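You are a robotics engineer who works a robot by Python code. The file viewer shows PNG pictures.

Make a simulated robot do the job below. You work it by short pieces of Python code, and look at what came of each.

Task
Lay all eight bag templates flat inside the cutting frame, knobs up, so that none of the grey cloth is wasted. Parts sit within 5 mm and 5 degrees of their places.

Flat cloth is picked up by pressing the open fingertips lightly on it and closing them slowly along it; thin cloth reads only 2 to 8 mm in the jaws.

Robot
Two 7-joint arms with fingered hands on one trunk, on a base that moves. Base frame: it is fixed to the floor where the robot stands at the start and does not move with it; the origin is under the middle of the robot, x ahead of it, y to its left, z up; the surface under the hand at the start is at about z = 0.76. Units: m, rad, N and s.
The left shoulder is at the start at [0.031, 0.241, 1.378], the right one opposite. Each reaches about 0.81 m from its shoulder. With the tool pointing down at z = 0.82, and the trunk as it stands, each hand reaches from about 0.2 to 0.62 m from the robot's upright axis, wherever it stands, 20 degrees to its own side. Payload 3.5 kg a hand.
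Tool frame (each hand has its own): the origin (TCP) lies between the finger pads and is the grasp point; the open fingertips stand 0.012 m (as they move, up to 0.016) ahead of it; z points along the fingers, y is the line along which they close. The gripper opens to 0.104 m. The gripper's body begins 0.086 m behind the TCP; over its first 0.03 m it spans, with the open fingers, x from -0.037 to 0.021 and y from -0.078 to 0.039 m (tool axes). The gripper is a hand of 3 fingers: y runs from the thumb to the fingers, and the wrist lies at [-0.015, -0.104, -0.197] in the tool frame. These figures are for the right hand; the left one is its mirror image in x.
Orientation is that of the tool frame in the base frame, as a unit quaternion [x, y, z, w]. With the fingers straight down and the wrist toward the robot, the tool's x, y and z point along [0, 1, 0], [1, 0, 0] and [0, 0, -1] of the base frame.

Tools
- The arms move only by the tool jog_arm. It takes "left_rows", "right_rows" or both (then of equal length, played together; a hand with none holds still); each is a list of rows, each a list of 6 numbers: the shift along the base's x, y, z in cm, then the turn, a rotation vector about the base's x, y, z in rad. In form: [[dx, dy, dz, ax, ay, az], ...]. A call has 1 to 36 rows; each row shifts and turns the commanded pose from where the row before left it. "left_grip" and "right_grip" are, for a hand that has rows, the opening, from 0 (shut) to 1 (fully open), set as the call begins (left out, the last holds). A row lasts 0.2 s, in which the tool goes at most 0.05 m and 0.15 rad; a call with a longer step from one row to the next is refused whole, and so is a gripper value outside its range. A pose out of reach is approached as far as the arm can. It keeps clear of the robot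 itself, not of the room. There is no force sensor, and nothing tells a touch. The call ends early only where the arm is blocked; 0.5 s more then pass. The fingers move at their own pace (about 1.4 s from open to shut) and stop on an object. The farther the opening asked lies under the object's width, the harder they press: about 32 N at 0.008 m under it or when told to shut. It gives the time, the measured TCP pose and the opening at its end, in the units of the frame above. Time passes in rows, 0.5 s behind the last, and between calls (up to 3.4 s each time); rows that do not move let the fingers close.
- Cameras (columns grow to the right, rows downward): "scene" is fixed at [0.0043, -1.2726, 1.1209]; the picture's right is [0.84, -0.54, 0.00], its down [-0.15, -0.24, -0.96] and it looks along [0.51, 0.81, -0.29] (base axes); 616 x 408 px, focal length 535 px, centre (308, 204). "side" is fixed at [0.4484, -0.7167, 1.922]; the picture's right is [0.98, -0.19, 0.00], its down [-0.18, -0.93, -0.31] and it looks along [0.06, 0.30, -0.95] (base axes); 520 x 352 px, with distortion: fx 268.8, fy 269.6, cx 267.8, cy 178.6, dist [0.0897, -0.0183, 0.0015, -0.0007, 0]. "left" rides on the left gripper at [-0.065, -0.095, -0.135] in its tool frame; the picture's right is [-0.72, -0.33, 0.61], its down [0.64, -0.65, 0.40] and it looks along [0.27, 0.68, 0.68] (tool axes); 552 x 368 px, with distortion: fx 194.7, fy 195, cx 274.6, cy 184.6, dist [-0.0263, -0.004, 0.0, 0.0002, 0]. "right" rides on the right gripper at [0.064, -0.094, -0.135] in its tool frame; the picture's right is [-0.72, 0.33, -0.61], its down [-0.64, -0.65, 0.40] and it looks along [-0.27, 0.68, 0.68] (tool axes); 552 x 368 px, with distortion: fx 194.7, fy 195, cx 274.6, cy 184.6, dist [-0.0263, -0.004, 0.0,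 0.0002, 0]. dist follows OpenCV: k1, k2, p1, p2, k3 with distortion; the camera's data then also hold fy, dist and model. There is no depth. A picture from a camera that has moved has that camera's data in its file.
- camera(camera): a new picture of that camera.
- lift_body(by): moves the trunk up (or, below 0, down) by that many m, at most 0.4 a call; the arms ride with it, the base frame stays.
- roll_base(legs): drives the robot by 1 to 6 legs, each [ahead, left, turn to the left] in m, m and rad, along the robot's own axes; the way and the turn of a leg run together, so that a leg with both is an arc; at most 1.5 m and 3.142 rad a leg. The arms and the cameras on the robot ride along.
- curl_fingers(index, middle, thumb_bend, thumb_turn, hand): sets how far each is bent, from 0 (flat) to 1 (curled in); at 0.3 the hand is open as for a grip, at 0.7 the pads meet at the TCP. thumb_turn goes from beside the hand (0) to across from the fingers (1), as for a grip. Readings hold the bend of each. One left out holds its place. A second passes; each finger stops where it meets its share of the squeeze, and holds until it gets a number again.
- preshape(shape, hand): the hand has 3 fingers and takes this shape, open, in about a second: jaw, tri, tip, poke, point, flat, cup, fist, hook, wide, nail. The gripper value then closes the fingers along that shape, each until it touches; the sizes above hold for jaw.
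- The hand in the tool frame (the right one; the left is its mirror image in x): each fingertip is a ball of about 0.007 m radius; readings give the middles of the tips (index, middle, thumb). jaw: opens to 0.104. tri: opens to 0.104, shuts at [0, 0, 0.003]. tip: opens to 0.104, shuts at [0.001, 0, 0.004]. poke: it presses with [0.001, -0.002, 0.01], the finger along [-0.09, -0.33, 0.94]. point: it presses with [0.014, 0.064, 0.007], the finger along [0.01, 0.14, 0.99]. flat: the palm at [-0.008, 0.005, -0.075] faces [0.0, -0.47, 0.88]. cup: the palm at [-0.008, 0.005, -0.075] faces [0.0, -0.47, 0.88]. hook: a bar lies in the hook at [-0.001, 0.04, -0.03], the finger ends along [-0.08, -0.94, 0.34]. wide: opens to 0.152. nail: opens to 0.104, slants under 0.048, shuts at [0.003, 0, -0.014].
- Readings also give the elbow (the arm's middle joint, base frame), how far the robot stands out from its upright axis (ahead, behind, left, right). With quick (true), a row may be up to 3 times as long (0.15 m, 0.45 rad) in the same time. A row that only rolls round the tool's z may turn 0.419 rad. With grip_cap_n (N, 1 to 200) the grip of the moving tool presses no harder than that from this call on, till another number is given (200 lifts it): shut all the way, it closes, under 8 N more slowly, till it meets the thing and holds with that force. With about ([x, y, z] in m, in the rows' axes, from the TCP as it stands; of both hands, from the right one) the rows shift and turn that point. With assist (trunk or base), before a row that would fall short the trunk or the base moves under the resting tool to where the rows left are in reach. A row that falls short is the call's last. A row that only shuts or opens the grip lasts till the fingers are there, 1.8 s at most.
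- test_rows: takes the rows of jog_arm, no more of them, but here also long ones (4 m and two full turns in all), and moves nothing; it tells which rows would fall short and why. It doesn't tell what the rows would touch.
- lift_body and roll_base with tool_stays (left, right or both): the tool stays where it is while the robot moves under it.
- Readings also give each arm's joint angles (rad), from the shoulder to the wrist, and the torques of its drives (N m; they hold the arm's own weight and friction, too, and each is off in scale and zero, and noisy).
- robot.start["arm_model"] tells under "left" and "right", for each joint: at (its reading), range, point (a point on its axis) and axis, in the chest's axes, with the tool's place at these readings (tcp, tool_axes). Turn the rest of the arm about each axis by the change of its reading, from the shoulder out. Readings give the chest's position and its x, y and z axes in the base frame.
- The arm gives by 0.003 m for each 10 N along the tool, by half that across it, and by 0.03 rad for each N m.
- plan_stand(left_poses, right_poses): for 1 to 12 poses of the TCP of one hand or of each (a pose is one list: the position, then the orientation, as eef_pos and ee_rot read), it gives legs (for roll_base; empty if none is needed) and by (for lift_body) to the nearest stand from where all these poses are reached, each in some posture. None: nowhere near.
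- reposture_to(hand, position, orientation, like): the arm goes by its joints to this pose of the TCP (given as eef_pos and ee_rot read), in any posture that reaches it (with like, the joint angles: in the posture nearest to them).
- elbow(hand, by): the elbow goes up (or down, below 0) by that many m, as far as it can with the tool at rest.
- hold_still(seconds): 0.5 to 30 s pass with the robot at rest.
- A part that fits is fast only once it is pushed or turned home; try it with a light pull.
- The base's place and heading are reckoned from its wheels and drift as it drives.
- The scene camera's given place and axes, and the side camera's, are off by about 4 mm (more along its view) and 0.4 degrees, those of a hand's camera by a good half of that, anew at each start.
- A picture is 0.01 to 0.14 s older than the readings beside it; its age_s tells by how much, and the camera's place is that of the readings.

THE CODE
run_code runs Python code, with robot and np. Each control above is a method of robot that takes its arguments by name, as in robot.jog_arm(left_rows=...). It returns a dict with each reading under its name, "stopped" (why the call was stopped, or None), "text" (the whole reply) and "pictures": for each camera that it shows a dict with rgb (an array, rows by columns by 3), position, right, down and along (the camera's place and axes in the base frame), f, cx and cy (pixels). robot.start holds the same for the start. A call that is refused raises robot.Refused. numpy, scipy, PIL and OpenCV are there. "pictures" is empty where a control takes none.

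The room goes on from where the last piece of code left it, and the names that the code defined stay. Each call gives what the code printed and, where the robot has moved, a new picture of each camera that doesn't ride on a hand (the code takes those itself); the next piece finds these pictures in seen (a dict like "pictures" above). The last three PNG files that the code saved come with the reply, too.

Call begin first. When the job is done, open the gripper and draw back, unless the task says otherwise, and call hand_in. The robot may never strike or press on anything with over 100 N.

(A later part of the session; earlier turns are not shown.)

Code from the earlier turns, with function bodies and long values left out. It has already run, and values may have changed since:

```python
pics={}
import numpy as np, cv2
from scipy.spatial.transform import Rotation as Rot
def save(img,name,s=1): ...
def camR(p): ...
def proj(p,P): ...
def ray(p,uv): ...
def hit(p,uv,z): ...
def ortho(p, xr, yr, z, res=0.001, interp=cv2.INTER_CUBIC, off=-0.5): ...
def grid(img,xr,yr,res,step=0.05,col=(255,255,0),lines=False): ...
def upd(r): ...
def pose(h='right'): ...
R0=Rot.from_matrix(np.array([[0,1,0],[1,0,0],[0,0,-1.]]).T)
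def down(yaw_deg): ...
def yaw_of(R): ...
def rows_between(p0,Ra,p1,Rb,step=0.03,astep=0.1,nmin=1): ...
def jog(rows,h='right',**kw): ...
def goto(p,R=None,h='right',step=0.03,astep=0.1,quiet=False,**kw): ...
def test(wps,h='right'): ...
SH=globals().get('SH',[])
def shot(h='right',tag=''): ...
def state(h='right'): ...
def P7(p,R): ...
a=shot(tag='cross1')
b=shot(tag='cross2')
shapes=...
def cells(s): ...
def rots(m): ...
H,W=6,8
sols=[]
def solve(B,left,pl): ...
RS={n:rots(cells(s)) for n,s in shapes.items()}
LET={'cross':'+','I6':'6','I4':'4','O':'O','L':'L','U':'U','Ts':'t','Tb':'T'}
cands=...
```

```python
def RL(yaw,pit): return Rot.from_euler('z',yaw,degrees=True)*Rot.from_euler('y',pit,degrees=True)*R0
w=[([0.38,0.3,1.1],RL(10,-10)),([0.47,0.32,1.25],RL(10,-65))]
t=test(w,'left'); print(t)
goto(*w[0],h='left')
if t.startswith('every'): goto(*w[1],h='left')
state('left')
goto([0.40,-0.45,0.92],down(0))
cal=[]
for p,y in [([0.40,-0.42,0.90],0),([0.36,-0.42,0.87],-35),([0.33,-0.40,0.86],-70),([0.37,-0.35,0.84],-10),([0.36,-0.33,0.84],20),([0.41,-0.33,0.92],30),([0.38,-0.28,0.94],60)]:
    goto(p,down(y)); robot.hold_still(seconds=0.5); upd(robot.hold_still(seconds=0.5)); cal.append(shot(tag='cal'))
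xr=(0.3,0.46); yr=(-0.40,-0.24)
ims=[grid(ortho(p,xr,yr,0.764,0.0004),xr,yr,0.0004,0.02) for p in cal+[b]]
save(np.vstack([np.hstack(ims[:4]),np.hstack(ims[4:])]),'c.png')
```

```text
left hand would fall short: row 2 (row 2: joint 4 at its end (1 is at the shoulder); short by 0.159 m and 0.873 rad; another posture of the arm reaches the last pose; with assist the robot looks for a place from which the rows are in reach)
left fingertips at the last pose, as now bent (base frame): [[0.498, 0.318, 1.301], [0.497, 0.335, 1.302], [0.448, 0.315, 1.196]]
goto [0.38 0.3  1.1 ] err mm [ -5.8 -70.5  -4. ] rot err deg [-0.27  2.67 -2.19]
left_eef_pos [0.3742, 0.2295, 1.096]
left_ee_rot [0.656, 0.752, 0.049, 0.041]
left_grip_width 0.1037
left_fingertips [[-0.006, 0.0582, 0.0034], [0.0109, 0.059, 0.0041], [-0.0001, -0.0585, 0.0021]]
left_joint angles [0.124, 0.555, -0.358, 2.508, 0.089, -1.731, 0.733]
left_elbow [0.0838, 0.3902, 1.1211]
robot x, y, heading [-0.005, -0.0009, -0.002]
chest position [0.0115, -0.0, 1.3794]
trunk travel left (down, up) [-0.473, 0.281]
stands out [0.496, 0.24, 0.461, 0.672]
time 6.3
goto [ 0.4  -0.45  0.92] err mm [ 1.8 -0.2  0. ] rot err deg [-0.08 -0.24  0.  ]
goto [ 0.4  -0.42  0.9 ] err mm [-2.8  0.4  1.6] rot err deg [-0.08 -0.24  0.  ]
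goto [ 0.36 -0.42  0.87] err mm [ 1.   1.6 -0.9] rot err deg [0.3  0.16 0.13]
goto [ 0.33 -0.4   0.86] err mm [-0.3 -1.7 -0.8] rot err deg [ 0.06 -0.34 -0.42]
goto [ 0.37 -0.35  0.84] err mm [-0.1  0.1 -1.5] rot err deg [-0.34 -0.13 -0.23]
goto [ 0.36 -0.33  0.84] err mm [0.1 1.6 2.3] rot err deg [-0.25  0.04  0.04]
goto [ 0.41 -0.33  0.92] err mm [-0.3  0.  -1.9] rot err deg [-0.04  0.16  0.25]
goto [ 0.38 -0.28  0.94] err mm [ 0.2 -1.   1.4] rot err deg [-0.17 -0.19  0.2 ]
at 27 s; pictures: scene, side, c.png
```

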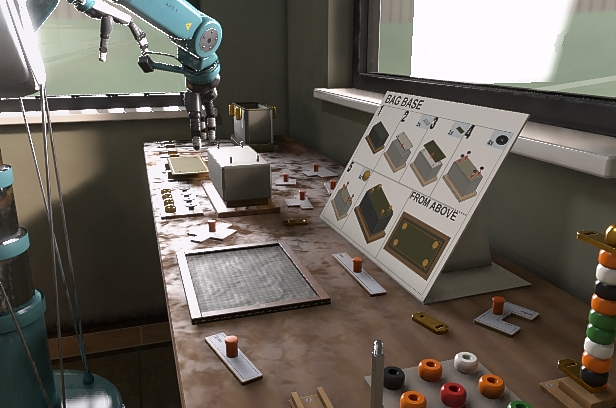

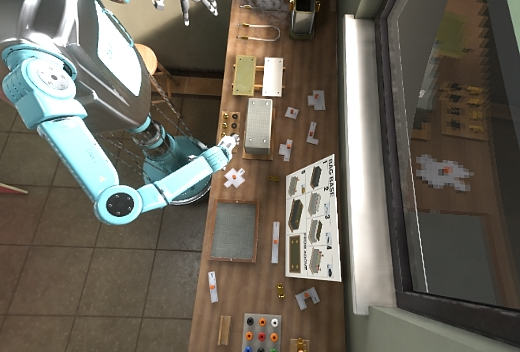

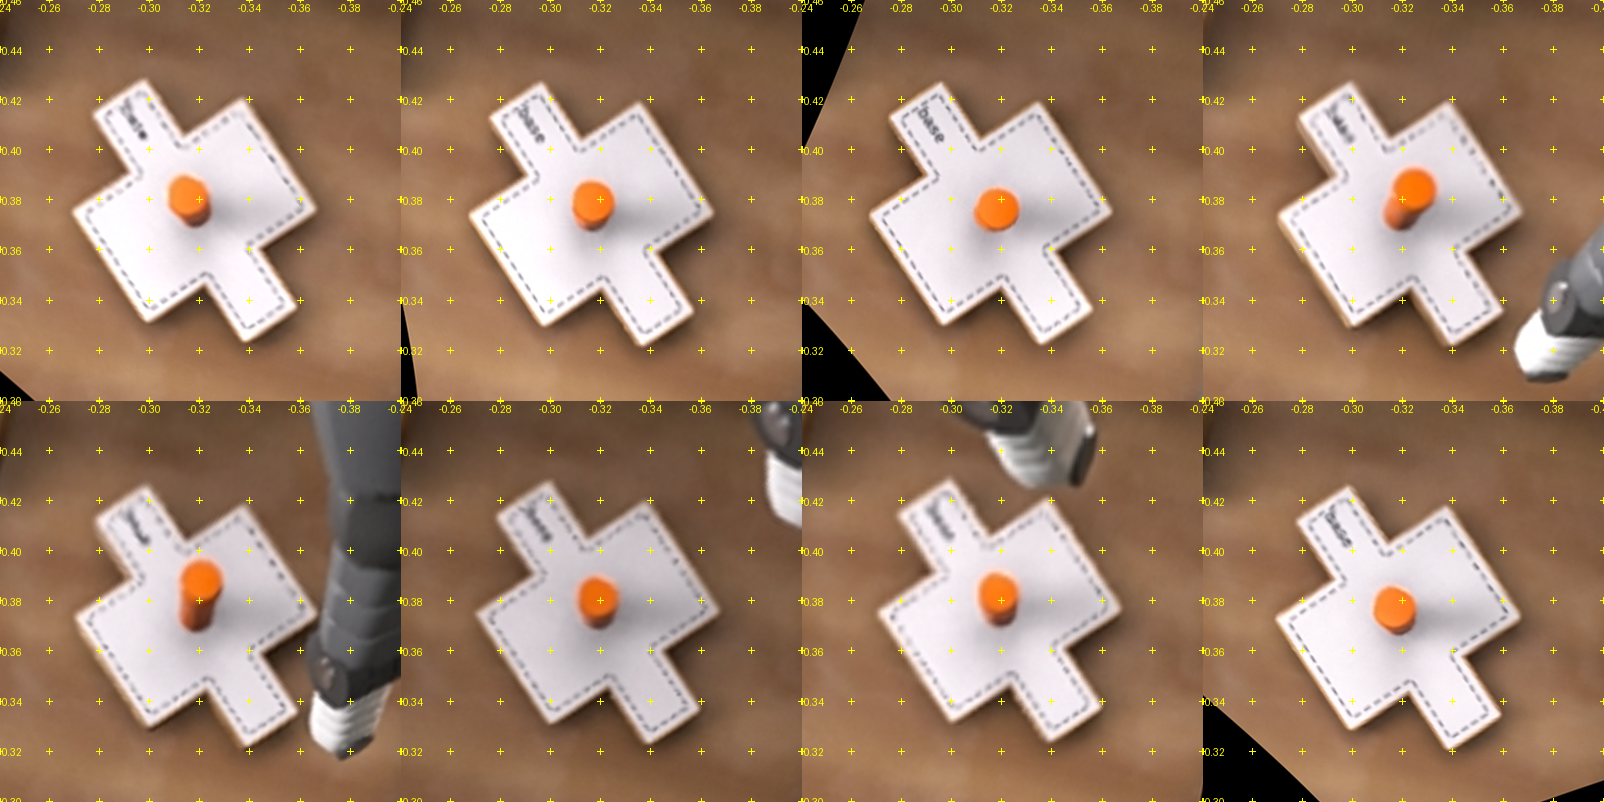

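```python
lib3 = r'''
from scipy.optimize import least_squares
from scipy.ndimage import map_coordinates, gaussian_filter
shapes={'cross':['.X.','XXX','XXX','.X.'],'I6':['XXXXXX'],'I4':['XXXX'],'O':['XX','XX'],'L':['...X','XXXX'],'U':['XX','X.','XX'],'Ts':['XXXX','.XX.'],'Tb':['XXXX','XXXX','.XX.']}
# piece frame: x = up in the drawing, y = left in the drawing, origin = middle of bounding box
def outline_cells(name):
    m=np.array([[c=='X' for c in r] for r in shapes[name]]); H,W=m.shape
    def on(i,j): return 0<=i<H and 0<=j<W and m[i,j]
    E={}
    for i in range(H):
        for j in range(W):
            if not m[i,j]: continue
            if not on(i-1,j): E[(i,j+1)]=(i,j)
            if not on(i,j-1): E[(i,j)]=(i+1,j)
            if not on(i+1,j): E[(i+1,j)]=(i+1,j+1)
            if not on(i,j+1): E[(i+1,j+1)]=(i,j+1)
    s=next(iter(E)); v=[s]
    while E[v[-1]]!=s: v.append(E[v[-1]])
    v=np.array([[H/2-i,W/2-j] for i,j in v])
    keep=[k for k in range(len(v)) if abs(np.cross(np.r_[v[k]-v[k-1],0],np.r_[v[(k+1)%len(v)]-v[k],0])[2])>1e-9]
    return v[keep]   # CCW
OC={n:outline_cells(n) for n in shapes}
def inset(v,g):
    out=[]
    for k in range(len(v)):
        a=v[k]-v[k-1]; b=v[(k+1)%len(v)]-v[k]; a=a/np.linalg.norm(a); b=b/np.linalg.norm(b)
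        out.append(v[k]+g*(np.array([-a[1],a[0]])+np.array([-b[1],b[0]])))
    return np.array(out)
def R2(t): return np.array([[np.cos(t),-np.sin(t)],[np.sin(t),np.cos(t)]])
def edge_samples(v,sp=0.002,margin=0.003):
    K=[];T=[]
    for k in range(len(v)):
        L=np.linalg.norm(v[(k+1)%len(v)]-v[k]); n=max(2,int((L-2*margin)/sp))
        for t in np.linspace(margin/L,1-margin/L,n): K.append(k); T.append(t)
    return np.array(K),np.array(T)
def pts_on(v,K,T):
    a=v[K]; b=v[(K+1)%len(v)]; d=(b-a); d=d/np.linalg.norm(d,axis=1,keepdims=True)
    return a+(b-a)*T[:,None], np.stack([d[:,1],-d[:,0]],1)   # point, outward normal
def corr(p,m,d=None):
    # m: mount correction in camera axes (t, rotvec); d: per-picture world shift, rot
    R=camR(p); q={k:p[k] for k in ('f','cx','cy','fy','dist','rgb','tcp','id') if k in p}
    pos=np.asarray(p['position'])+R.T@m[:3]; Rn=(R.T@Rot.from_rotvec(m[3:6]).as_matrix())
    if d is not None:
        Q=Rot.from_rotvec(d[3:6]).as_matrix(); c=np.asarray(p['tcp']); pos=c+Q@(pos-c)+d[:3]; Rn=Q@Rn
    q['position']=pos; q['right'],q['down'],q['along']=Rn.T
    return q
PO=-0.5
def find_edges(ch,uv,nv,rng=3.0,sign=-1,st=0.125):
    s=np.arange(-rng-1,rng+1+1e-6,st)
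    P=uv[:,None,:]+s[None,:,None]*nv[:,None,:]+PO
    I=map_coordinates(ch,[P[...,1],P[...,0]],order=3,mode='nearest')
    G=sign*np.gradient(I,st,axis=1); G[:,np.abs(s)>rng]=-1e9
    k=G.argmax(1); ii=np.arange(len(k)); g=G[ii,k]
    k=np.clip(k,1,len(s)-2); a,b,c=G[ii,k-1],G[ii,k],G[ii,k+1]
    ok=(a>-1e8)&(c>-1e8); den=a-2*b+c; dl=np.where(ok&(np.abs(den)>1e-9),0.5*(a-c)/np.where(np.abs(den)>1e-9,den,1),0)
    off=s[k]+dl*st
    H,W=ch.shape; ok&=(uv[:,0]>5)&(uv[:,0]<W-5)&(uv[:,1]>5)&(uv[:,1]<H-5)
    return uv+off[:,None]*nv, g, ok
def img_normals(q,P,N):
    uv=proj(q,P); T=np.cross([0,0,1.],N) if N.shape[1]==3 else None
    t=proj(q,P+T*1e-4)-uv; n=np.stack([t[:,1],-t[:,0]],1); n/=np.linalg.norm(n,axis=1,keepdims=True)+1e-12
    o=proj(q,P+N*1e-4)-uv; n*=np.sign((n*o).sum(1))[:,None]
    return uv,n
def blue(p): return gaussian_filter(np.asarray(p['rgb'])[...,2].astype(float),0.5)
def place3(v2,x,y,th,z): 
    w=v2@R2(th).T+[x,y]; return np.c_[w,np.full(len(w),z)]
'''
open('lib3.py','w').write(lib3); exec(lib3)
views=[pics['right'],a,b]+cal
pics['right']['tcp']=np.array(robot.start['right_eef_pos'])
def model(x,K,T):
    v=inset(OC['cross']*x[4],x[5]); P,N=pts_on(v,K,T)
    return place3(P,x[0],x[1],x[2],x[3]), place3(N,0,0,x[2],0)
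K,T=edge_samples(OC['cross']*0.0275)
x=np.r_[0.3745,-0.318,np.radians(33),0.764,0.0275,0.0007,np.zeros(6),np.zeros(6*len(views))]
sig=np.r_[[0.0007]*3,[0.002]*3]
for it,rng in enumerate([5,3,2,1.5]):
    obs=[]
    P,N=model(x,K,T)
    for i,p in enumerate(views):
        q=corr(p,x[6:12],x[12+6*i:18+6*i]); uv,n=img_normals(q,P,N)
        e,g,ok=find_edges(blue(p),uv,n,rng); ok&=g>0.4*np.median(g)
        obs.append((e,n,ok))
    def res(x):
        P,N=model(x,K,T); r=[]
        for i,p in enumerate(views):
            e,n,ok=obs[i]; q=corr(p,x[6:12],x[12+6*i:18+6*i])
            r.append(((proj(q,P)-e)*n).sum(1)[ok]/0.5)
        r.append(x[6:12]/np.r_[[0.0025]*3,[0.004]*3]); r.append((x[12:].reshape(-1,6)/sig).ravel())
        return np.concatenate(r)
    s=least_squares(res,x,loss='soft_l1',x_scale=1e-3); x=s.x
    print(it,np.round(x[:6],5),np.round(x[6:9]*1000,2),np.round(np.degrees(x[9:12]),3),'rms px',0.5*np.sqrt(np.mean(s.fun**2)))
print(np.round(x[12:].reshape(-1,6)*1000,2))
cov=np.linalg.inv(s.jac.T@s.jac); print(np.round(np.sqrt(np.diag(cov))[:12]*1000,3))
xcal=x.copy()
for p in views[:5]:
    Rt=Rot.from_quat(p.get('quat',robot.start['right_ee_rot'])).as_matrix()
    print(np.round(Rt.T@(p['position']-p['tcp']),4),np.round(camR(p)@Rt,3).ravel())
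```

```text
0 [ 0.37677 -0.31693  0.58818  0.76325  0.02843  0.00143] [-0.51 -3.04  0.49] [-0.109  0.064 -0.272] rms px 0.4804741948245028
1 [ 0.37674 -0.31692  0.5883   0.76332  0.02842  0.00143] [-0.53 -2.92  0.45] [-0.089  0.071 -0.256] rms px 0.19584046605620423
2 [ 0.37675 -0.31692  0.58831  0.76331  0.02842  0.00143] [-0.53 -2.92  0.45] [-0.089  0.071 -0.256] rms px 0.19569631136293617
3 [ 0.37675 -0.31692  0.58831  0.76331  0.02842  0.00143] [-0.53 -2.92  0.45] [-0.089  0.071 -0.256] rms px 0.19569882824620352
[[-0.11 -0.03 -0.52 -0.58  0.49  0.15]
 [ 0.09 -0.2  -0.15 -0.1   0.16 -0.36]
 [ 1.56  0.02  0.06  0.09  0.1   0.81]
 [-0.94 -0.38  0.14 -0.11  0.69  0.11]
 [ 0.11 -0.5   0.19 -1.01 -0.08  1.06]
 [ 0.14  0.09  1.17  0.61 -0.51 -0.01]
 [-0.21  1.34 -0.78 -0.16 -0.66 -1.8 ]
 [-0.07 -0.    0.82 -0.79 -0.2  -0.68]
 [-0.03  0.11 -0.03  0.18  0.19  0.06]
 [ 0.    0.14 -0.5   0.41  0.13  0.38]]
[0.565 0.537 4.301 3.072 0.148 0.038 1.769 1.334 1.926 3.111 2.327 3.418]
[ 0.0657 -0.0941 -0.1356] [-0.718  0.328 -0.614 -0.642 -0.652  0.402 -0.269  0.683  0.679]
[ 0.0637 -0.0947 -0.1355] [-0.719  0.328 -0.613 -0.642 -0.651  0.404 -0.267  0.684  0.678]
[ 0.0647 -0.0957 -0.1358] [-0.719  0.328 -0.613 -0.641 -0.654  0.402 -0.269  0.682  0.68 ]
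[ 0.0662 -0.0928 -0.1345] [-0.72   0.325 -0.613 -0.64  -0.653  0.406 -0.268  0.684  0.678]
[ 0.0657 -0.0948 -0.136 ] [-0.72   0.327 -0.612 -0.639 -0.655  0.403 -0.27   0.681  0.681]
at 27 s; pictures: none, as the robot has not moved
```

```python
lib4 = r'''
CMD={}; LOG=[]
def resync(h='right'):
    p,R=pose(h); CMD[h]=[p.copy(),R]; LOG.clear()
def go(p=None,R=None,h='right',step=0.03,astep=0.1,quiet=False,nmin=1,**kw):
    p0,Ra=CMD[h]
    if R is None: R=Ra
    if p is None: p=p0
    p=np.asarray(p,float)
    r=jog(rows_between(p0,Ra,p,R,step,astep,nmin),h,**kw)
    p1,Rb=pose(h); e=(p1-p); er=(Rb*R.inv()).as_rotvec()
    CMD[h]=[p.copy(),R]; LOG.append((p.copy(),e,er))
    if not quiet: print('go',np.round(p,4),'yaw %.1f'%yaw_of(R),'err mm',np.round(e*1000,1),'deg',np.round(np.degrees(er),2))
    if r.get('stopped') or np.linalg.norm(e)>0.008 or np.linalg.norm(er)>0.04:
        print(r['text'][:600]); resync(h); raise RuntimeError('move fell short')
    return r
def rebias(n=None,h='right'):
    L=LOG if n is None else LOG[-n:]
    e=np.mean([l[1] for l in L],0); er=np.mean([l[2] for l in L],0)
    CMD[h]=[CMD[h][0]+e,Rot.from_rotvec(er)*CMD[h][1]]; LOG.clear(); print('rebias',np.round(e*1000,2),np.round(np.degrees(er),2))
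def wait(s=0.5): return upd(robot.hold_still(seconds=s))
def look(tag=''):
    wait(0.5); p=shot('right',tag); p['cmd']=(CMD['right'][0].copy(),CMD['right'][1]); return p
'''
open('lib4.py','w').write(lib4); exec(lib4)
resync()
go([0.38,-0.48,0.95],down(-10))
r=upd(robot.lift_body(by=-0.15,tool_stays='right')); print(r['text'])
resync()
fv=[]
for p,y in [([0.42,-0.60,0.92],-12),([0.40,-0.64,0.87],-30),([0.36,-0.66,0.87],-55),([0.35,-0.56,0.87],-12),([0.40,-0.52,0.88],20),([0.38,-0.50,0.90],45)]:
    print(test([(p,down(y))]).split('\n')[0])
```

```text
go [ 0.38 -0.48  0.95] yaw -10.0 err mm [1.  0.4 1.2] deg [ 0.4  -0.12  0.18]
time: 32.7
left_eef_pos: [0.3802, 0.2301, 0.9208]
left_ee_rot: [0.657, 0.754, 0.027, 0.015]
left_grip_width: 0.1037
left_shape: jaw
left_bend: [0.3, 0.3, 0.3, 0.97]
left_fingertips: [[-0.006, 0.0582, 0.0034], [0.0109, 0.059, 0.0041], [-0.0001, -0.0585, 0.0021]]
left_joint angles: [0.07, 0.415, -0.26, 2.512, 0.028, -1.733, 0.571]
left_joint torques: [3.16, 1.64, 1.7, 4.03, -0.3, 0.65, 0.03]
left_elbow: [0.0775, 0.3559, 0.9484]
right_eef_pos: [0.3807, -0.4796, 0.9506]
right_ee_rot: [0.765, 0.644, 0.003, -0.003]
right_grip_width: 0.1035
right_shape: jaw
right_bend: [0.3, 0.3, 0.3, 0.97]
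right_fingertips: [[0.006, 0.0577, 0.0038], [-0.0112, 0.0586, 0.0041], [-0.0001, -0.0589, 0.0015]]
right_joint angles: [0.215, 1.99, -0.742, 2.142, 0.75, -0.396, 1.29]
right_joint torques: [3.9, 10.61, 5.1, -1.3, -0.13, 0.11, -0.03]
right_elbow: [0.0688, -0.5244, 1.3336]
trunk travel left (down, up): [-0.323, 0.431]
robot x, y, heading: [-0.005, -0.0009, -0.002]
stands out: [0.454, 0.24, 0.422, 0.591]
chest position: [0.0393, -0.0003, 1.229]
chest axes: [[0.994, 0.0, -0.1096], [0.0, 1.0, -0.0001], [0.1096, 0.0001, 0.994]]
every row is in reach
every row is in reach
every row is in reach
every row is in reach
every row is in reach
every row is in reach
at 33 s; pictures: scene, side
```

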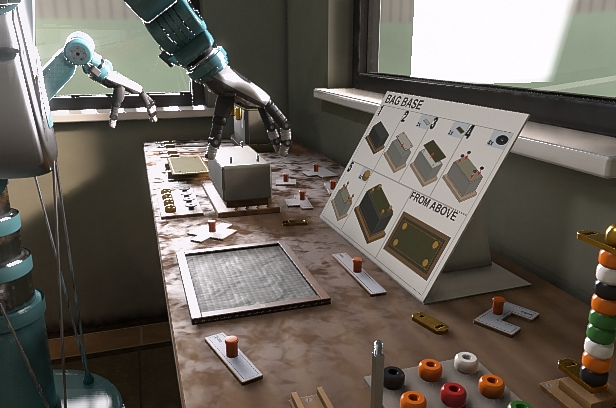

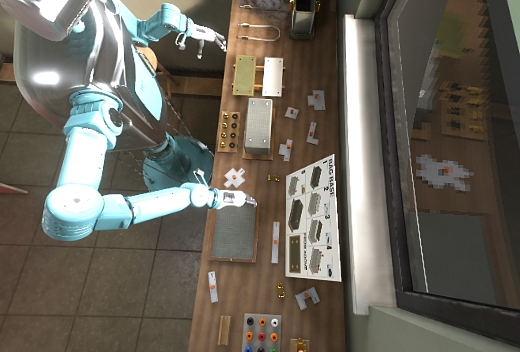

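```python
for p,y in [([0.40,-0.52,0.88],20),([0.35,-0.56,0.87],-12),([0.42,-0.62,0.94],-12),([0.40,-0.66,0.87],-30),([0.36,-0.68,0.87],-55),([0.42,-0.70,0.85],-20),([0.28,-0.80,0.86],-40),([0.26,-0.74,0.84],-70)]:
    t=test([(p,down(y))]).split('\n')[0]
    if not t.startswith('every'): print(p,y,t); continue
    go(p,down(y)); fv.append(look('frame'))
for p in fv:
    c,Rc=p['cmd']; Rt=Rc.as_matrix(); print(np.round(Rt.T@(p['position']-c)*1000,1),np.round(Rt.T@(p['tcp']-c)*1000,1),np.round(camR(p)@Rt,3).ravel())
xr=(0.17,0.55); yr=(-0.83,-0.38)
mc=xcal[6:12]
ims=[grid(ortho(corr(p,mc),xr,yr,0.766,0.0008),xr,yr,0.0008,0.05) for p in fv]
while len(ims)<9: ims.append(ims[0]*0)
save(np.vstack([np.hstack(ims[:3]),np.hstack(ims[3:6]),np.hstack(ims[6:9])]),'c.png')
```

```text
go [ 0.4  -0.52  0.88] yaw 20.0 err mm [-1.2  1.4  1. ] deg [-0.29 -0.22  0.11]
go [ 0.35 -0.56  0.87] yaw -12.0 err mm [-0.2  2.5 -1.5] deg [-0.23  0.11 -0.09]
go [ 0.42 -0.62  0.94] yaw -12.0 err mm [-0.2  1.3 -1.6] deg [-0.16  0.02  0.23]
go [ 0.4  -0.66  0.87] yaw -30.0 err mm [-1.1  1.7  0.8] deg [-0.26 -0.02  0.41]
go [ 0.36 -0.68  0.87] yaw -55.0 err mm [-1.3  1.   0.1] deg [-0.44 -0.14  0.17]
go [ 0.42 -0.7   0.85] yaw -20.0 err mm [-1.1  0.9 -0.6] deg [-0.07  0.09 -0.11]
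go [ 0.28 -0.8   0.86] yaw -40.0 err mm [-1.   0.7 -0.5] deg [0.01 0.26 0.41]
go [ 0.26 -0.74  0.84] yaw -70.0 err mm [1.2 0.3 1.2] deg [-0.06  0.34 -0.08]
[  67.3  -94.6 -134.7] [ 1.4 -0.4 -0.7] [-0.714  0.324 -0.62  -0.644 -0.651  0.402 -0.273  0.687  0.674]
[  67.9  -93.6 -133.2] [ 2.7 -0.4  1.2] [-0.715  0.327 -0.618 -0.644 -0.652  0.401 -0.271  0.685  0.677]
[  67.4  -94.7 -134. ] [ 1.2 -0.6  1.7] [-0.716  0.326 -0.617 -0.643 -0.651  0.402 -0.271  0.685  0.676]
[  65.4  -97.  -133.1] [-0.8 -2.9  0.5] [-0.715  0.33  -0.617 -0.647 -0.648  0.402 -0.267  0.686  0.677]
[  64.7  -96.6 -135.5] [-0.3 -1.5 -0.1] [-0.716  0.325 -0.617 -0.643 -0.65   0.404 -0.27   0.687  0.675]
[  66.2  -94.5 -133.6] [ 0.5 -0.8  0.7] [-0.716  0.326 -0.617 -0.641 -0.656  0.398 -0.274  0.681  0.679]
[  65.   -96.7 -135.1] [-0.1 -1.2  0.6] [-0.714  0.333 -0.616 -0.647 -0.65   0.399 -0.267  0.683  0.68 ]
[  67.2  -94.5 -135.7] [ 1.6 -0.1 -0.4] [-0.715  0.328 -0.618 -0.644 -0.652  0.4   -0.272  0.684  0.677]
at 49 s; pictures: scene, side, c.png
```

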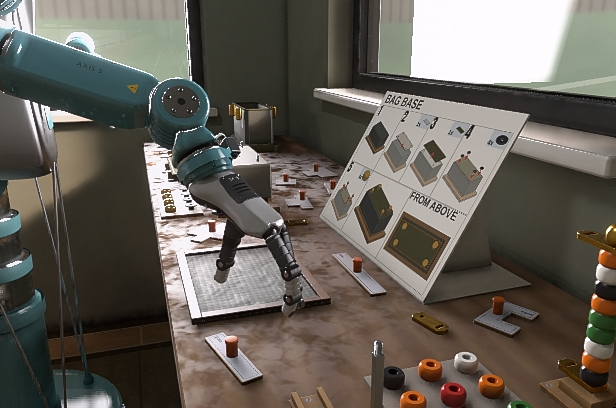

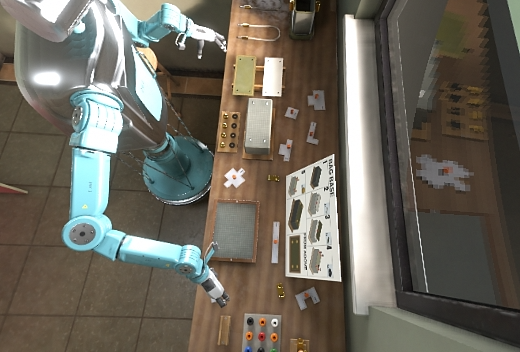

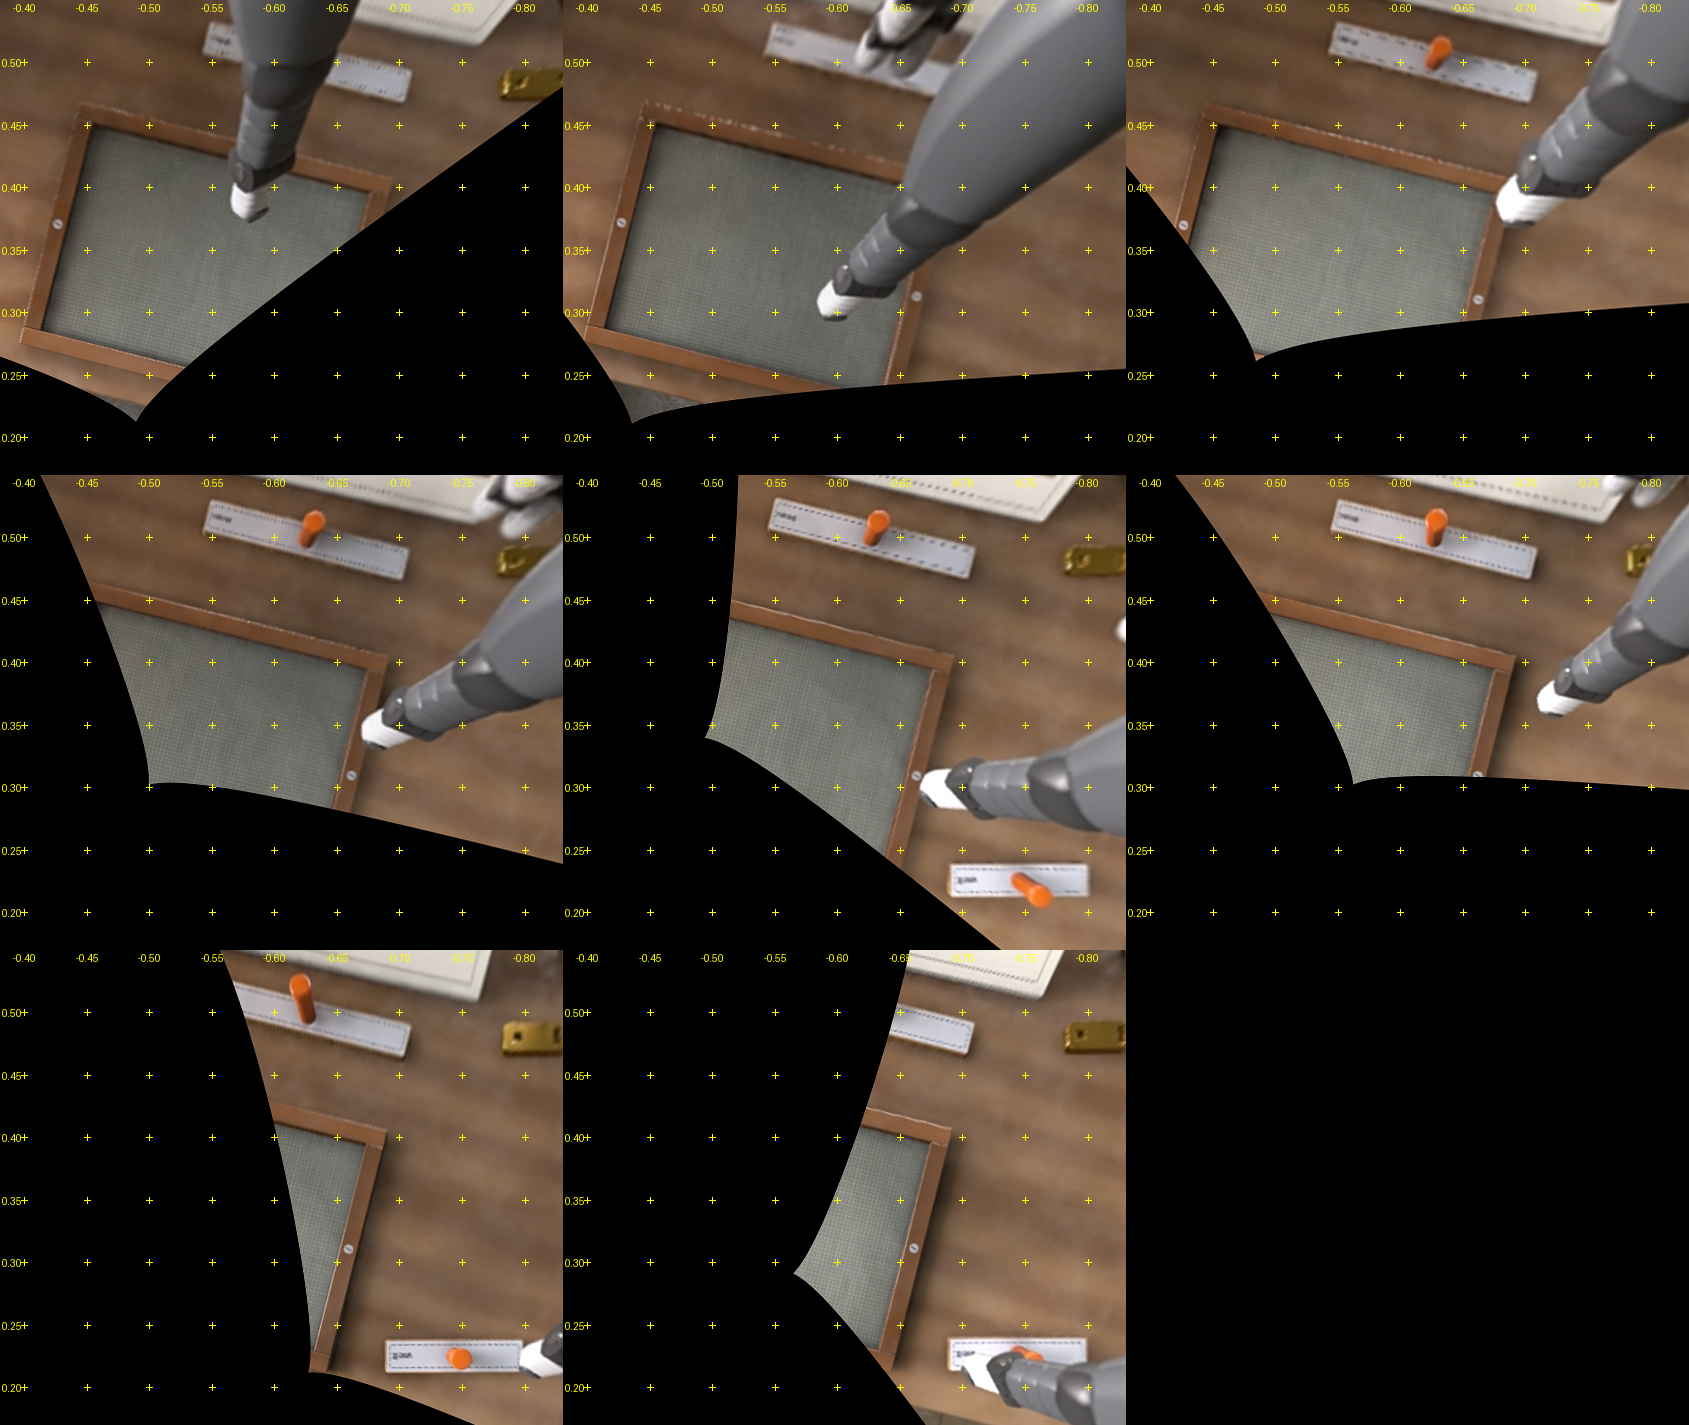

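```python
def crop(p,P,half,s,m=None):
    q=corr(p,m) if m is not None else p
    u,v=np.round(proj(q,np.array([P]))[0]).astype(int)
    im=np.pad(p['rgb'],((200,200),(200,200),(0,0)))[v+200-half:v+200+half,u+200-half:u+200+half]
    return cv2.resize(im,None,fx=s,fy=s,interpolation=cv2.INTER_CUBIC)
ims=[crop(fv[6],[0.225,-0.745,0.77],50,5,mc),crop(fv[6],[0.24,-0.64,0.77],50,5,mc),crop(fv[5],[0.395,-0.675,0.77],50,5,mc),
     crop(fv[0],[0.29,-0.42,0.77],50,5,mc),crop(fv[6],[0.50,-0.63,0.775],25,10,mc),crop(seen['scene'],[0.225,-0.745,0.775],25,10)]
save(np.vstack([np.hstack(ims[:3]),np.hstack(ims[3:])]),'c.png')
save(crop(pics['scene'],[0.30,-0.65,0.765],90,7),'b.png')
```

```text
at 49 s; pictures: c.png, b.png
```

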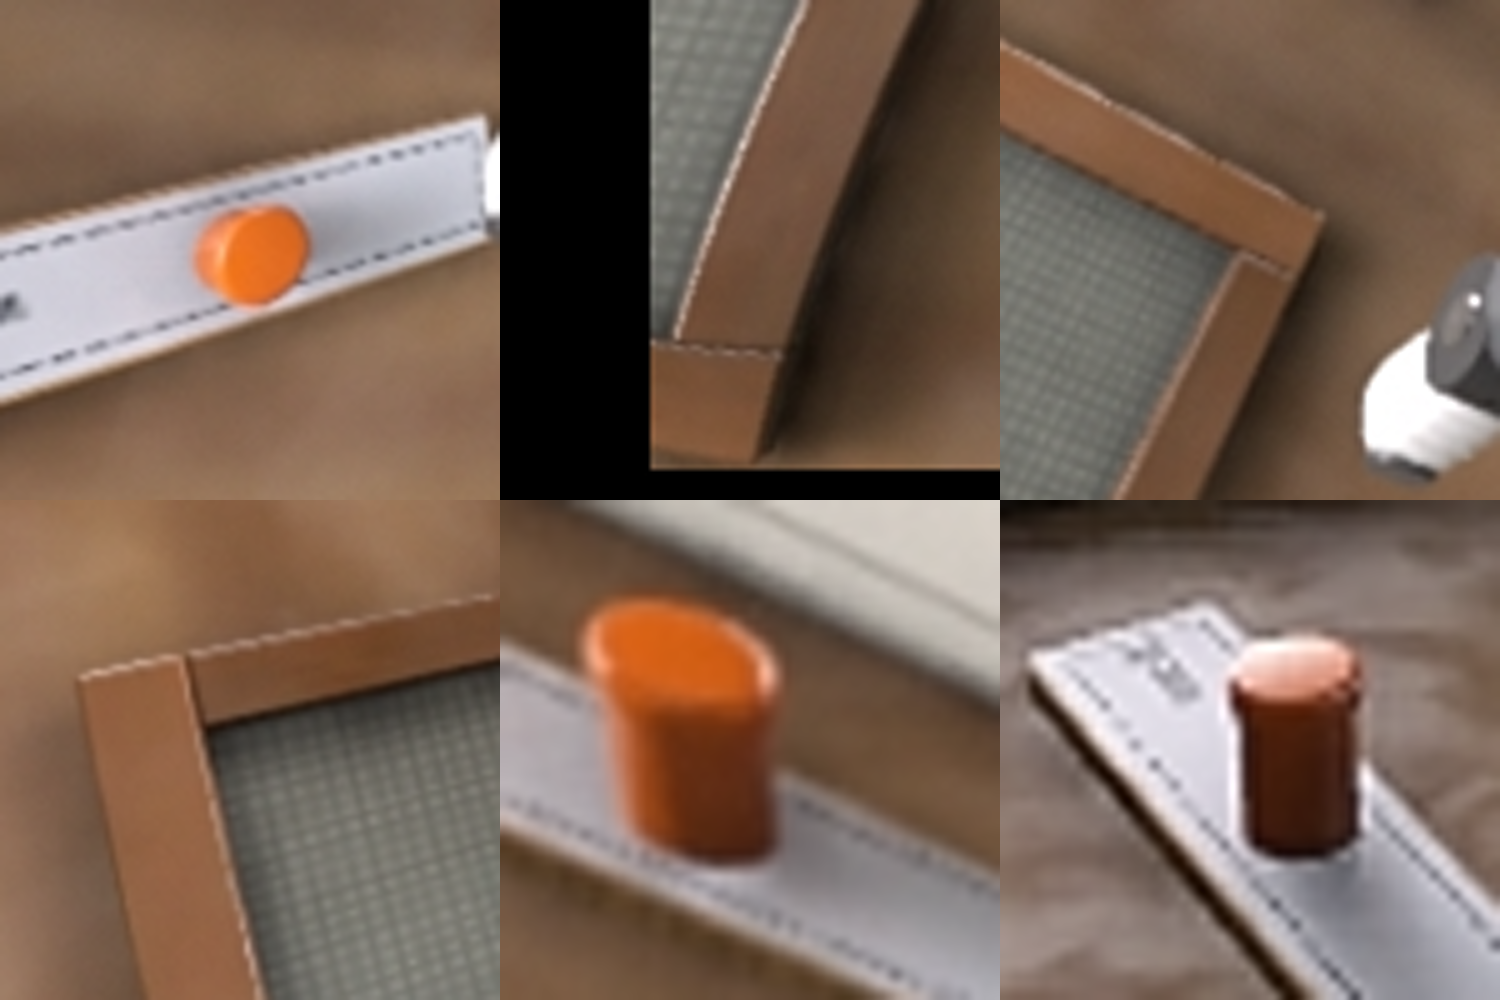

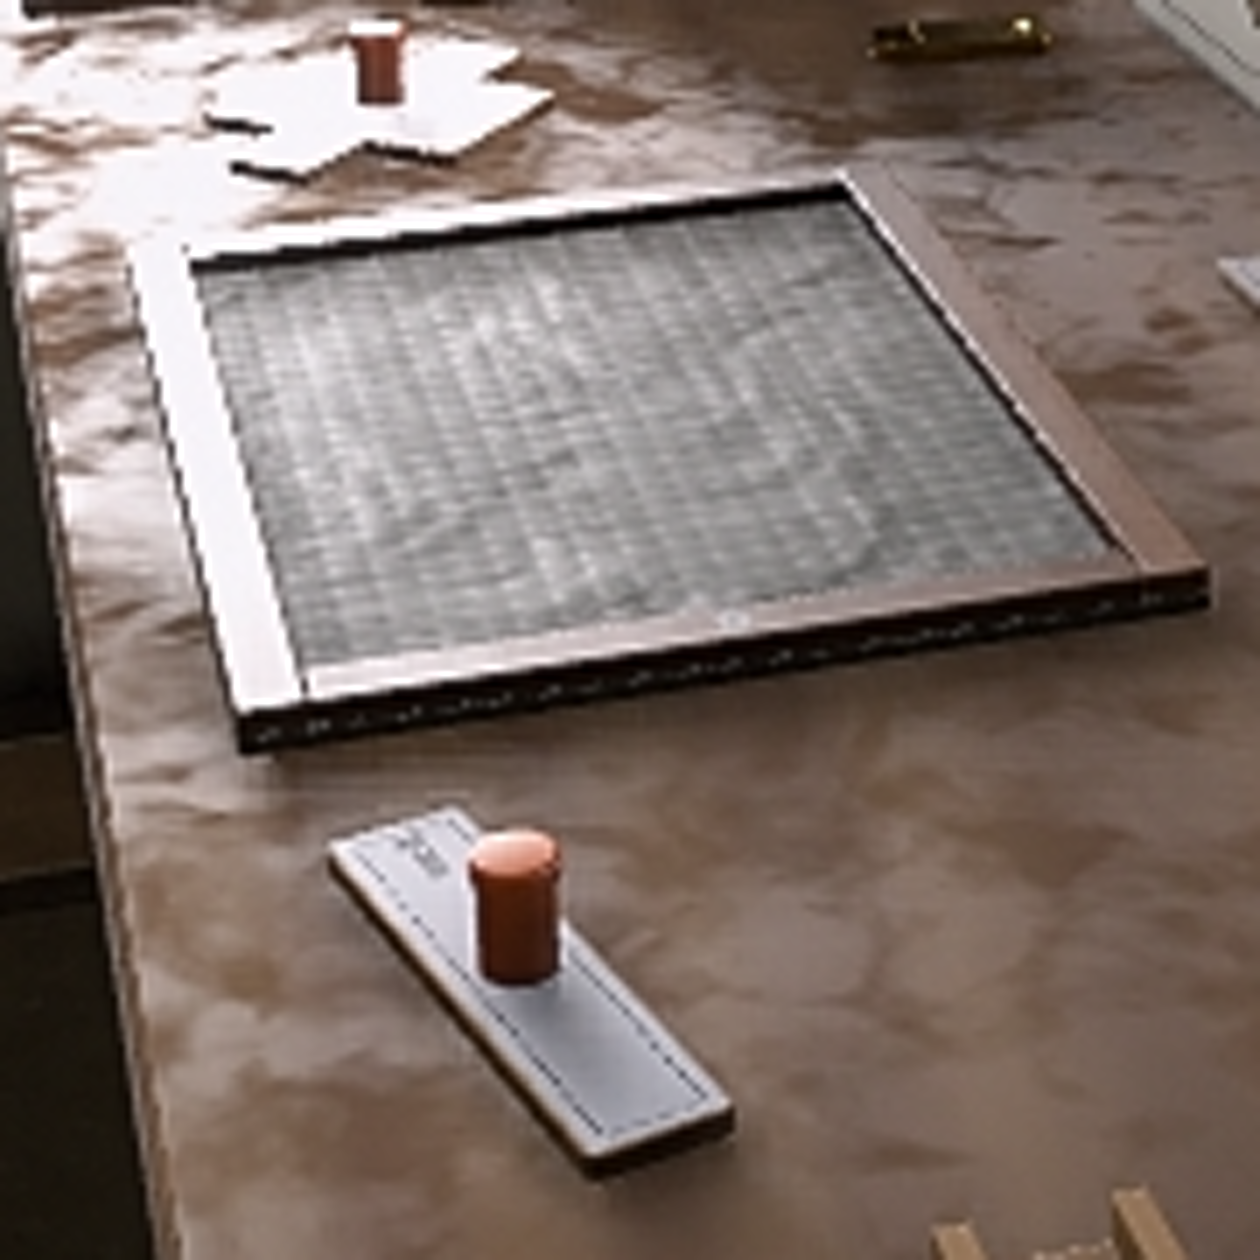

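```python
HM=np.zeros((368,552),np.uint8)
cv2.fillPoly(HM,[np.array([(440,570),(480,520),(540,485),(565,430),(560,385),(538,360),(560,330),(650,280),(690,265),(830,305),(990,360),(1104,325),(1104,736),(880,736),(855,630),(770,590),(720,520),(700,500),(600,560),(520,605),(470,628),(440,610)])//2],1)
def masked(uv,M): 
    u=np.clip(np.round(uv[:,0]).astype(int),0,551); v=np.clip(np.round(uv[:,1]).astype(int),0,367); return M[v,u]>0
def chroma(p):
    a=np.asarray(p['rgb']).astype(float); return gaussian_filter(100*(a[...,0]-a[...,1])/(a.sum(2)/3+25),0.5)
RECT=np.array([[1,1],[-1,1],[-1,-1],[1,-1.]])
KF,TF=edge_samples(RECT*[0.085,0.113],0.003,0.006)
def frame_pts(fx,fy,fth,hx,hy,zc,zt,campos):
    P,N=pts_on(RECT*[hx,hy],KF,TF); P=place3(P,fx,fy,fth,zc); N=place3(N,0,0,fth,0)
    inside=((np.asarray(campos)-P)*N).sum(1)<0
    P[~inside,2]=zt
    return P,N
allv=views+[c]+fv
KT={n:edge_samples(OC[n]*0.028) for n in OC}
def piece_pts(n,x,y,th,z,cs,g):
    P,N=pts_on(inset(OC[n]*cs,g),*KT[n]); return place3(P,x,y,th,z),place3(N,0,0,th,0)
# params: mount6, zp,c,g, cross3, I6 3, I4 3, frame 7, per view 6
x=np.r_[xcal[6:12],0.765,0.0283,0.0014, xcal[:3], 0.4985,-0.627,np.radians(-13), 0.2255,-0.744,0.0, 0.3415,-0.5455,np.radians(-13.8),0.085,0.113,0.764,0.768,np.zeros(6*len(allv))]
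NP=25
def objs(x,q):
    o=[piece_pts(n,*x[9+3*k:12+3*k],x[6],x[7],x[8]) for k,n in enumerate(['cross','I6','I4'])]
    o.append(frame_pts(*x[18:25],q['position'])); return o
chs=[(blue(p),chroma(p)) for p in allv]
from scipy.sparse import lil_matrix
for it,rng in enumerate([4,3,2,1.5]):
    obs=[]
    for i,p in enumerate(allv):
        q=corr(p,x[:6],x[NP+6*i:NP+6+6*i]); ob=[]
        for k,(P,N) in enumerate(objs(x,q)):
            uv,n=img_normals(q,P,N)
            e,g,ok=find_edges(chs[i][1 if k==3 else 0],uv,n,rng,sign=1 if k==3 else -1)
            ok&=~masked(uv,HM); ok&=g>(4 if k==3 else 15)
            ok&=np.linalg.norm(P-q['position'],axis=1)<0.45
            ob.append((e,n,ok))
        obs.append(ob)
    def res(x,split=False):
        r=[]
        for i,p in enumerate(allv):
            q=corr(p,x[:6],x[NP+6*i:NP+6+6*i])
            for k,(P,N) in enumerate(objs(x,q)):
                e,n,ok=obs[i][k]
                r.append(((proj(q,P[ok])-e[ok])*n[ok]).sum(1)/0.8)
        if split: return r
        r.append(x[:6]/np.r_[[0.0025]*3,[0.004]*3]); r.append((x[NP:].reshape(-1,6)/sig).ravel())
        return np.concatenate(r)
    s=least_squares(res,x,loss='soft_l1',f_scale=0.6,x_scale=1e-3,max_nfev=8); x=s.x
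    print(it,np.round(x[:3]*1000,2),np.round(np.degrees(x[3:6]),3),np.round(x[6:NP],5),'rms px',0.8*np.sqrt(np.mean(s.fun**2)))
print(np.round(x[NP:].reshape(-1,6)*1000,2))
cov=np.linalg.inv(s.jac.T@s.jac); print(np.round(np.sqrt(np.diag(cov))[:NP]*1000,3))
rr=res(x,True)
for i in range(len(allv)): print(i,[(len(r),round(0.8*float(np.mean(r)),2),round(0.8*float(np.std(r)),2)) if len(r) else 0 for r in rr[4*i:4*i+4]])
xba=x.copy()
```

```text
Traceback (most recent call last):
  File "code13", line 25, in <module>
    chs=[(blue(p),chroma(p)) for p in allv]
          ~~~~^^^
IndexError: only integers, slices (`:`), ellipsis (`...`), numpy.newaxis (`None`) and integer or boolean arrays are valid indices
at 49 s; pictures: none, as the robot has not moved
```

```python
allv=views+[p for p in SH if p['tag']=='frame1']+fv
chs=[(blue(p),chroma(p)) for p in allv]
for it,rng in enumerate([4,3,2,1.5]):
    obs=[]
    for i,p in enumerate(allv):
        q=corr(p,x[:6],x[NP+6*i:NP+6+6*i]); ob=[]
        for k,(P,N) in enumerate(objs(x,q)):
            uv,n=img_normals(q,P,N)
            e,g,ok=find_edges(chs[i][1 if k==3 else 0],uv,n,rng,sign=1 if k==3 else -1)
            ok&=~masked(uv,HM); ok&=g>(4 if k==3 else 15)
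            ok&=np.linalg.norm(P-q['position'],axis=1)<0.45
            ob.append((e,n,ok))
        obs.append(ob)
    def res(x,split=False):
        r=[]
        for i,p in enumerate(allv):
            q=corr(p,x[:6],x[NP+6*i:NP+6+6*i])
            for k,(P,N) in enumerate(objs(x,q)):
                e,n,ok=obs[i][k]
                r.append(((proj(q,P[ok])-e[ok])*n[ok]).sum(1)/0.8 if ok.any() else np.zeros(0))
        if split: return r
        r.append(x[:6]/np.r_[[0.0025]*3,[0.004]*3]); r.append((x[NP:].reshape(-1,6)/sig).ravel())
        return np.concatenate(r)
    s=least_squares(res,x,loss='soft_l1',f_scale=0.6,x_scale=1e-3,max_nfev=6); x=s.x
    print(it,np.round(x[:3]*1000,2),np.round(np.degrees(x[3:6]),3),np.round(x[6:NP],5),'rms px',0.8*np.sqrt(np.mean(s.fun**2)))
print(np.round(x[NP:].reshape(-1,6)*1000,2))
cov=np.linalg.inv(s.jac.T@s.jac); print(np.round(np.sqrt(np.diag(cov))[:NP]*1000,3))
rr=res(x,True)
for i in range(len(allv)): print(i,[(len(r),round(0.8*float(np.mean(r)),2),round(0.8*float(np.std(r)),2)) if len(r) else 0 for r in rr[4*i:4*i+4]])
xba=x.copy()
```

```text
0 [-0.9  -2.35  1.08] [-0.08   0.029 -0.226] [ 7.6432e-01  2.8000e-02  1.2000e-03  3.7580e-01 -3.1700e-01  5.8826e-01
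  5.0056e-01 -6.2603e-01 -2.2772e-01  2.2634e-01 -7.4455e-01  7.0000e-05
  3.4008e-01 -5.4365e-01 -2.4152e-01  8.4750e-02  1.1273e-01  7.6505e-01
  7.6854e-01] rms px 0.5214763812839782
1 [ 0.02 -1.81  0.96] [-0.157  0.063  0.023] [ 0.76461  0.02806  0.00122  0.3763  -0.31749  0.58378  0.49986 -0.62716
 -0.2512   0.22476 -0.74376  0.00087  0.3396  -0.54412 -0.25023  0.08521
  0.11259  0.76511  0.76907] rms px 0.3869031826373893
2 [-0.07 -2.15  0.64] [-0.106  0.028 -0.09 ] [ 0.76492  0.02805  0.00122  0.37596 -0.31723  0.58605  0.50027 -0.62652
 -0.24839  0.22542 -0.74358  0.00256  0.33968 -0.5438  -0.24737  0.08526
  0.11253  0.7655   0.7695 ] rms px 0.27896375575350485
3 [-0.08 -2.15  0.63] [-0.11   0.033 -0.086] [ 0.76498  0.02803  0.00121  0.37595 -0.31723  0.58589  0.50022 -0.62652
 -0.24842  0.22542 -0.74356  0.0027   0.33963 -0.54379 -0.24744  0.08529
  0.11251  0.76553  0.7695 ] rms px 0.24998794566525345
[[-0.2   0.12 -1.   -0.41  0.3  -1.22]
 [-0.1   0.31 -1.06 -1.   -0.27  0.07]
 [ 1.25  0.28 -0.32  0.54 -0.07  0.41]
 [-1.18  0.06 -0.15 -0.97  0.01 -0.47]
 [ 0.1  -0.55  0.06 -1.75  0.44  0.77]
 [-0.1  -0.23  1.38 -1.94  0.23 -0.42]
 [ 0.2   0.99 -0.7   0.79 -0.01 -0.34]
 [ 0.15  0.13  1.16 -0.39 -0.52 -0.9 ]
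 [ 0.01  0.22 -0.61  0.6   0.38  1.31]
 [-0.05  0.32 -0.77  0.47  0.17  0.2 ]
 [-1.   -1.04 -0.08  0.4   0.37 -0.31]
 [-0.   -0.84 -0.33  3.14  0.66  1.3 ]
 [-1.81 -0.66  1.14  0.09 -1.74 -1.11]
 [-0.21 -0.77 -0.16 -0.2   0.8   1.35]
 [ 0.54 -0.71  1.68 -0.22  0.29  0.92]
 [ 0.2   0.44 -0.02  0.57 -0.39  0.75]
 [ 0.27 -0.14  0.75  1.85  0.19  0.41]
 [ 0.76  0.24  0.94  0.53  1.24 -1.53]
 [-0.12  1.18  0.65 -0.5   3.19 -2.86]]
[1.785 1.285 1.971 1.589 1.263 1.447 2.922 0.068 0.037 0.562 0.522 1.918
 0.786 0.734 2.1   0.742 0.764 2.831 0.525 0.501 1.779 0.198 0.245 2.925
 2.938]
0 [(160, -0.08, 0.11), 0, 0, (119, 0.11, 0.32)]
1 [(160, 0.06, 0.2), (23, -0.11, 0.07), 0, (103, 0.08, 0.25)]
2 [(160, 0.09, 0.37), (111, -0.16, 0.17), 0, (69, 0.02, 0.19)]
3 [(160, 0.0, 0.16), (21, -0.14, 0.06), 0, (116, -0.0, 0.18)]
4 [(160, 0.05, 0.22), (21, 0.12, 0.21), 0, (169, 0.03, 0.42)]
5 [(160, 0.06, 0.27), (111, -0.14, 0.18), 0, (124, 0.0, 0.17)]
6 [(160, 0.03, 0.19), 0, 0, (77, -0.04, 0.24)]
7 [(144, 0.01, 0.15), (63, -0.05, 0.2), 0, (93, -0.1, 0.3)]
8 [(160, 0.01, 0.13), (42, -0.13, 0.18), 0, (55, 0.11, 0.21)]
9 [(152, -0.04, 0.12), 0, 0, 0]
10 [(7, 0.04, 0.27), (130, -0.12, 0.19), 0, (110, -0.01, 0.15)]
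11 [(159, -0.11, 0.26), (82, -0.13, 0.15), 0, (145, -0.09, 0.19)]
12 [(74, -0.03, 0.4), (74, -0.1, 0.21), 0, (189, 0.03, 0.25)]
13 [0, (176, -0.12, 0.13), 0, (126, 0.0, 0.16)]
14 [0, (174, -0.08, 0.14), 0, (103, 0.03, 0.16)]
15 [0, (177, -0.01, 0.23), (119, 0.01, 0.27), (99, 0.18, 0.18)]
16 [0, (177, -0.02, 0.12), 0, (84, 0.06, 0.15)]
17 [0, (138, 0.01, 0.21), (112, 0.14, 0.17), (75, -0.05, 0.15)]
18 [0, (71, 0.15, 0.34), (70, -0.04, 0.19), (65, -0.11, 0.43)]
at 49 s; pictures: none, as the robot has not moved
```

```python
MC=xba[:6].copy(); CS=0.028; GI=0.0012; ZP=0.765; ZC=0.7655; ZT=0.7695; HX,HY=0.0852,0.1127
F=np.array([0.33963,-0.54379,-0.24744])
TGT={}
for n,k,i,j0 in sols[0][1]:
    m=np.rot90(cells(shapes[n]),k); TGT[n]=np.array([(3-(i+m.shape[0]/2))*CS,(4-(j0+m.shape[1]/2))*CS,k*np.pi/2])
print(TGT)
def compose(A,B): return np.r_[A[:2]+R2(A[2])@B[:2],A[2]+B[2]]
def inv2(A): return np.r_[-(R2(-A[2])@A[:2]),-A[2]]
def grip(g,n=1,**kw):
    r=upd(robot.jog_arm(right_rows=[[0]*6]*n,right_grip=g,**kw)); print('grip',r['right_grip_width'],r['right_fingertips'],r['right_bend']); return r
rebias()
go([0.25,-0.74,0.87],down(-50))
g=[]
for o in (0.0,0.14,0.4):
    grip(o); g.append(look('grip%g'%o))
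ims=[]
for p in g:
    q=corr(p,MC); im=cv2.resize(p['rgb'],None,fx=6,fy=6,interpolation=cv2.INTER_CUBIC)
    Rt=Rot.from_quat(p['quat']).as_matrix()
    for t in p['tips']:
        P=p['tcp']+Rt@np.array(t); uv=proj(q,P[None])[0]*6; rad=0.007*195*6/np.linalg.norm(P-q['position'])
        cv2.circle(im,(int(uv[0]),int(uv[1])),int(rad),(255,0,0),1)
    ims.append(im[160*6:290*6,220*6:320*6])
save(np.hstack(ims),'a.png'); save(g[1]['rgb'],'b.png',2)
for y in (0,-20,-40,-60,-90,-110):
    print(y,test([([0.2254,-0.7436,0.83],down(y)),([0.2254,-0.7436,0.783],down(y)),([0.2254,-0.7436,0.83],down(y)),([0.42,-0.5066,0.83],down(y-14)),([0.42,-0.5066,0.785],down(y-14))]).split('\n')[0])
```

```text
{'I4': array([0.07 , 0.056, 0.   ]), 'Tb': array([ 0.042, -0.056,  0.   ]), 'U': array([0.014, 0.084, 0.   ]), 'cross': array([0.014     , 0.028     , 1.57079633]), 'Ts': array([-0.028     , -0.084     ,  4.71238898]), 'O': array([-0.028, -0.028,  0.   ]), 'L': array([-0.056     ,  0.056     ,  3.14159265]), 'I6': array([-0.07,  0.  ,  0.  ])}
rebias [-0.61  1.23 -0.14] [-0.19  0.06  0.13]
go [ 0.25 -0.74  0.87] yaw -50.0 err mm [2.6 0.4 0.3] deg [-0.26  0.39 -0.12]
grip 0.0001 [[0.0059, 0.0026, 0.0042], [-0.0111, 0.0035, 0.0034], [-0.0004, -0.0071, 0.003]] [0.7, 0.71, 0.7, 1.0]
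grip 0.0135 [[0.0076, 0.0143, 0.0037], [-0.0116, 0.0142, 0.0041], [-0.0003, -0.0132, 0.0034]] [0.65, 0.64, 0.65, 1.0]
grip 0.0411 [[0.0064, 0.0264, 0.0039], [-0.011, 0.0281, 0.0038], [0.0001, -0.0293, 0.0028]] [0.54, 0.54, 0.55, 1.0]
0 every row is in reach
-20 every row is in reach
-40 every row is in reach
-60 every row is in reach
-90 every row is in reach
-110 every row is in reach
at 59 s; pictures: scene, side, a.png, b.png
```

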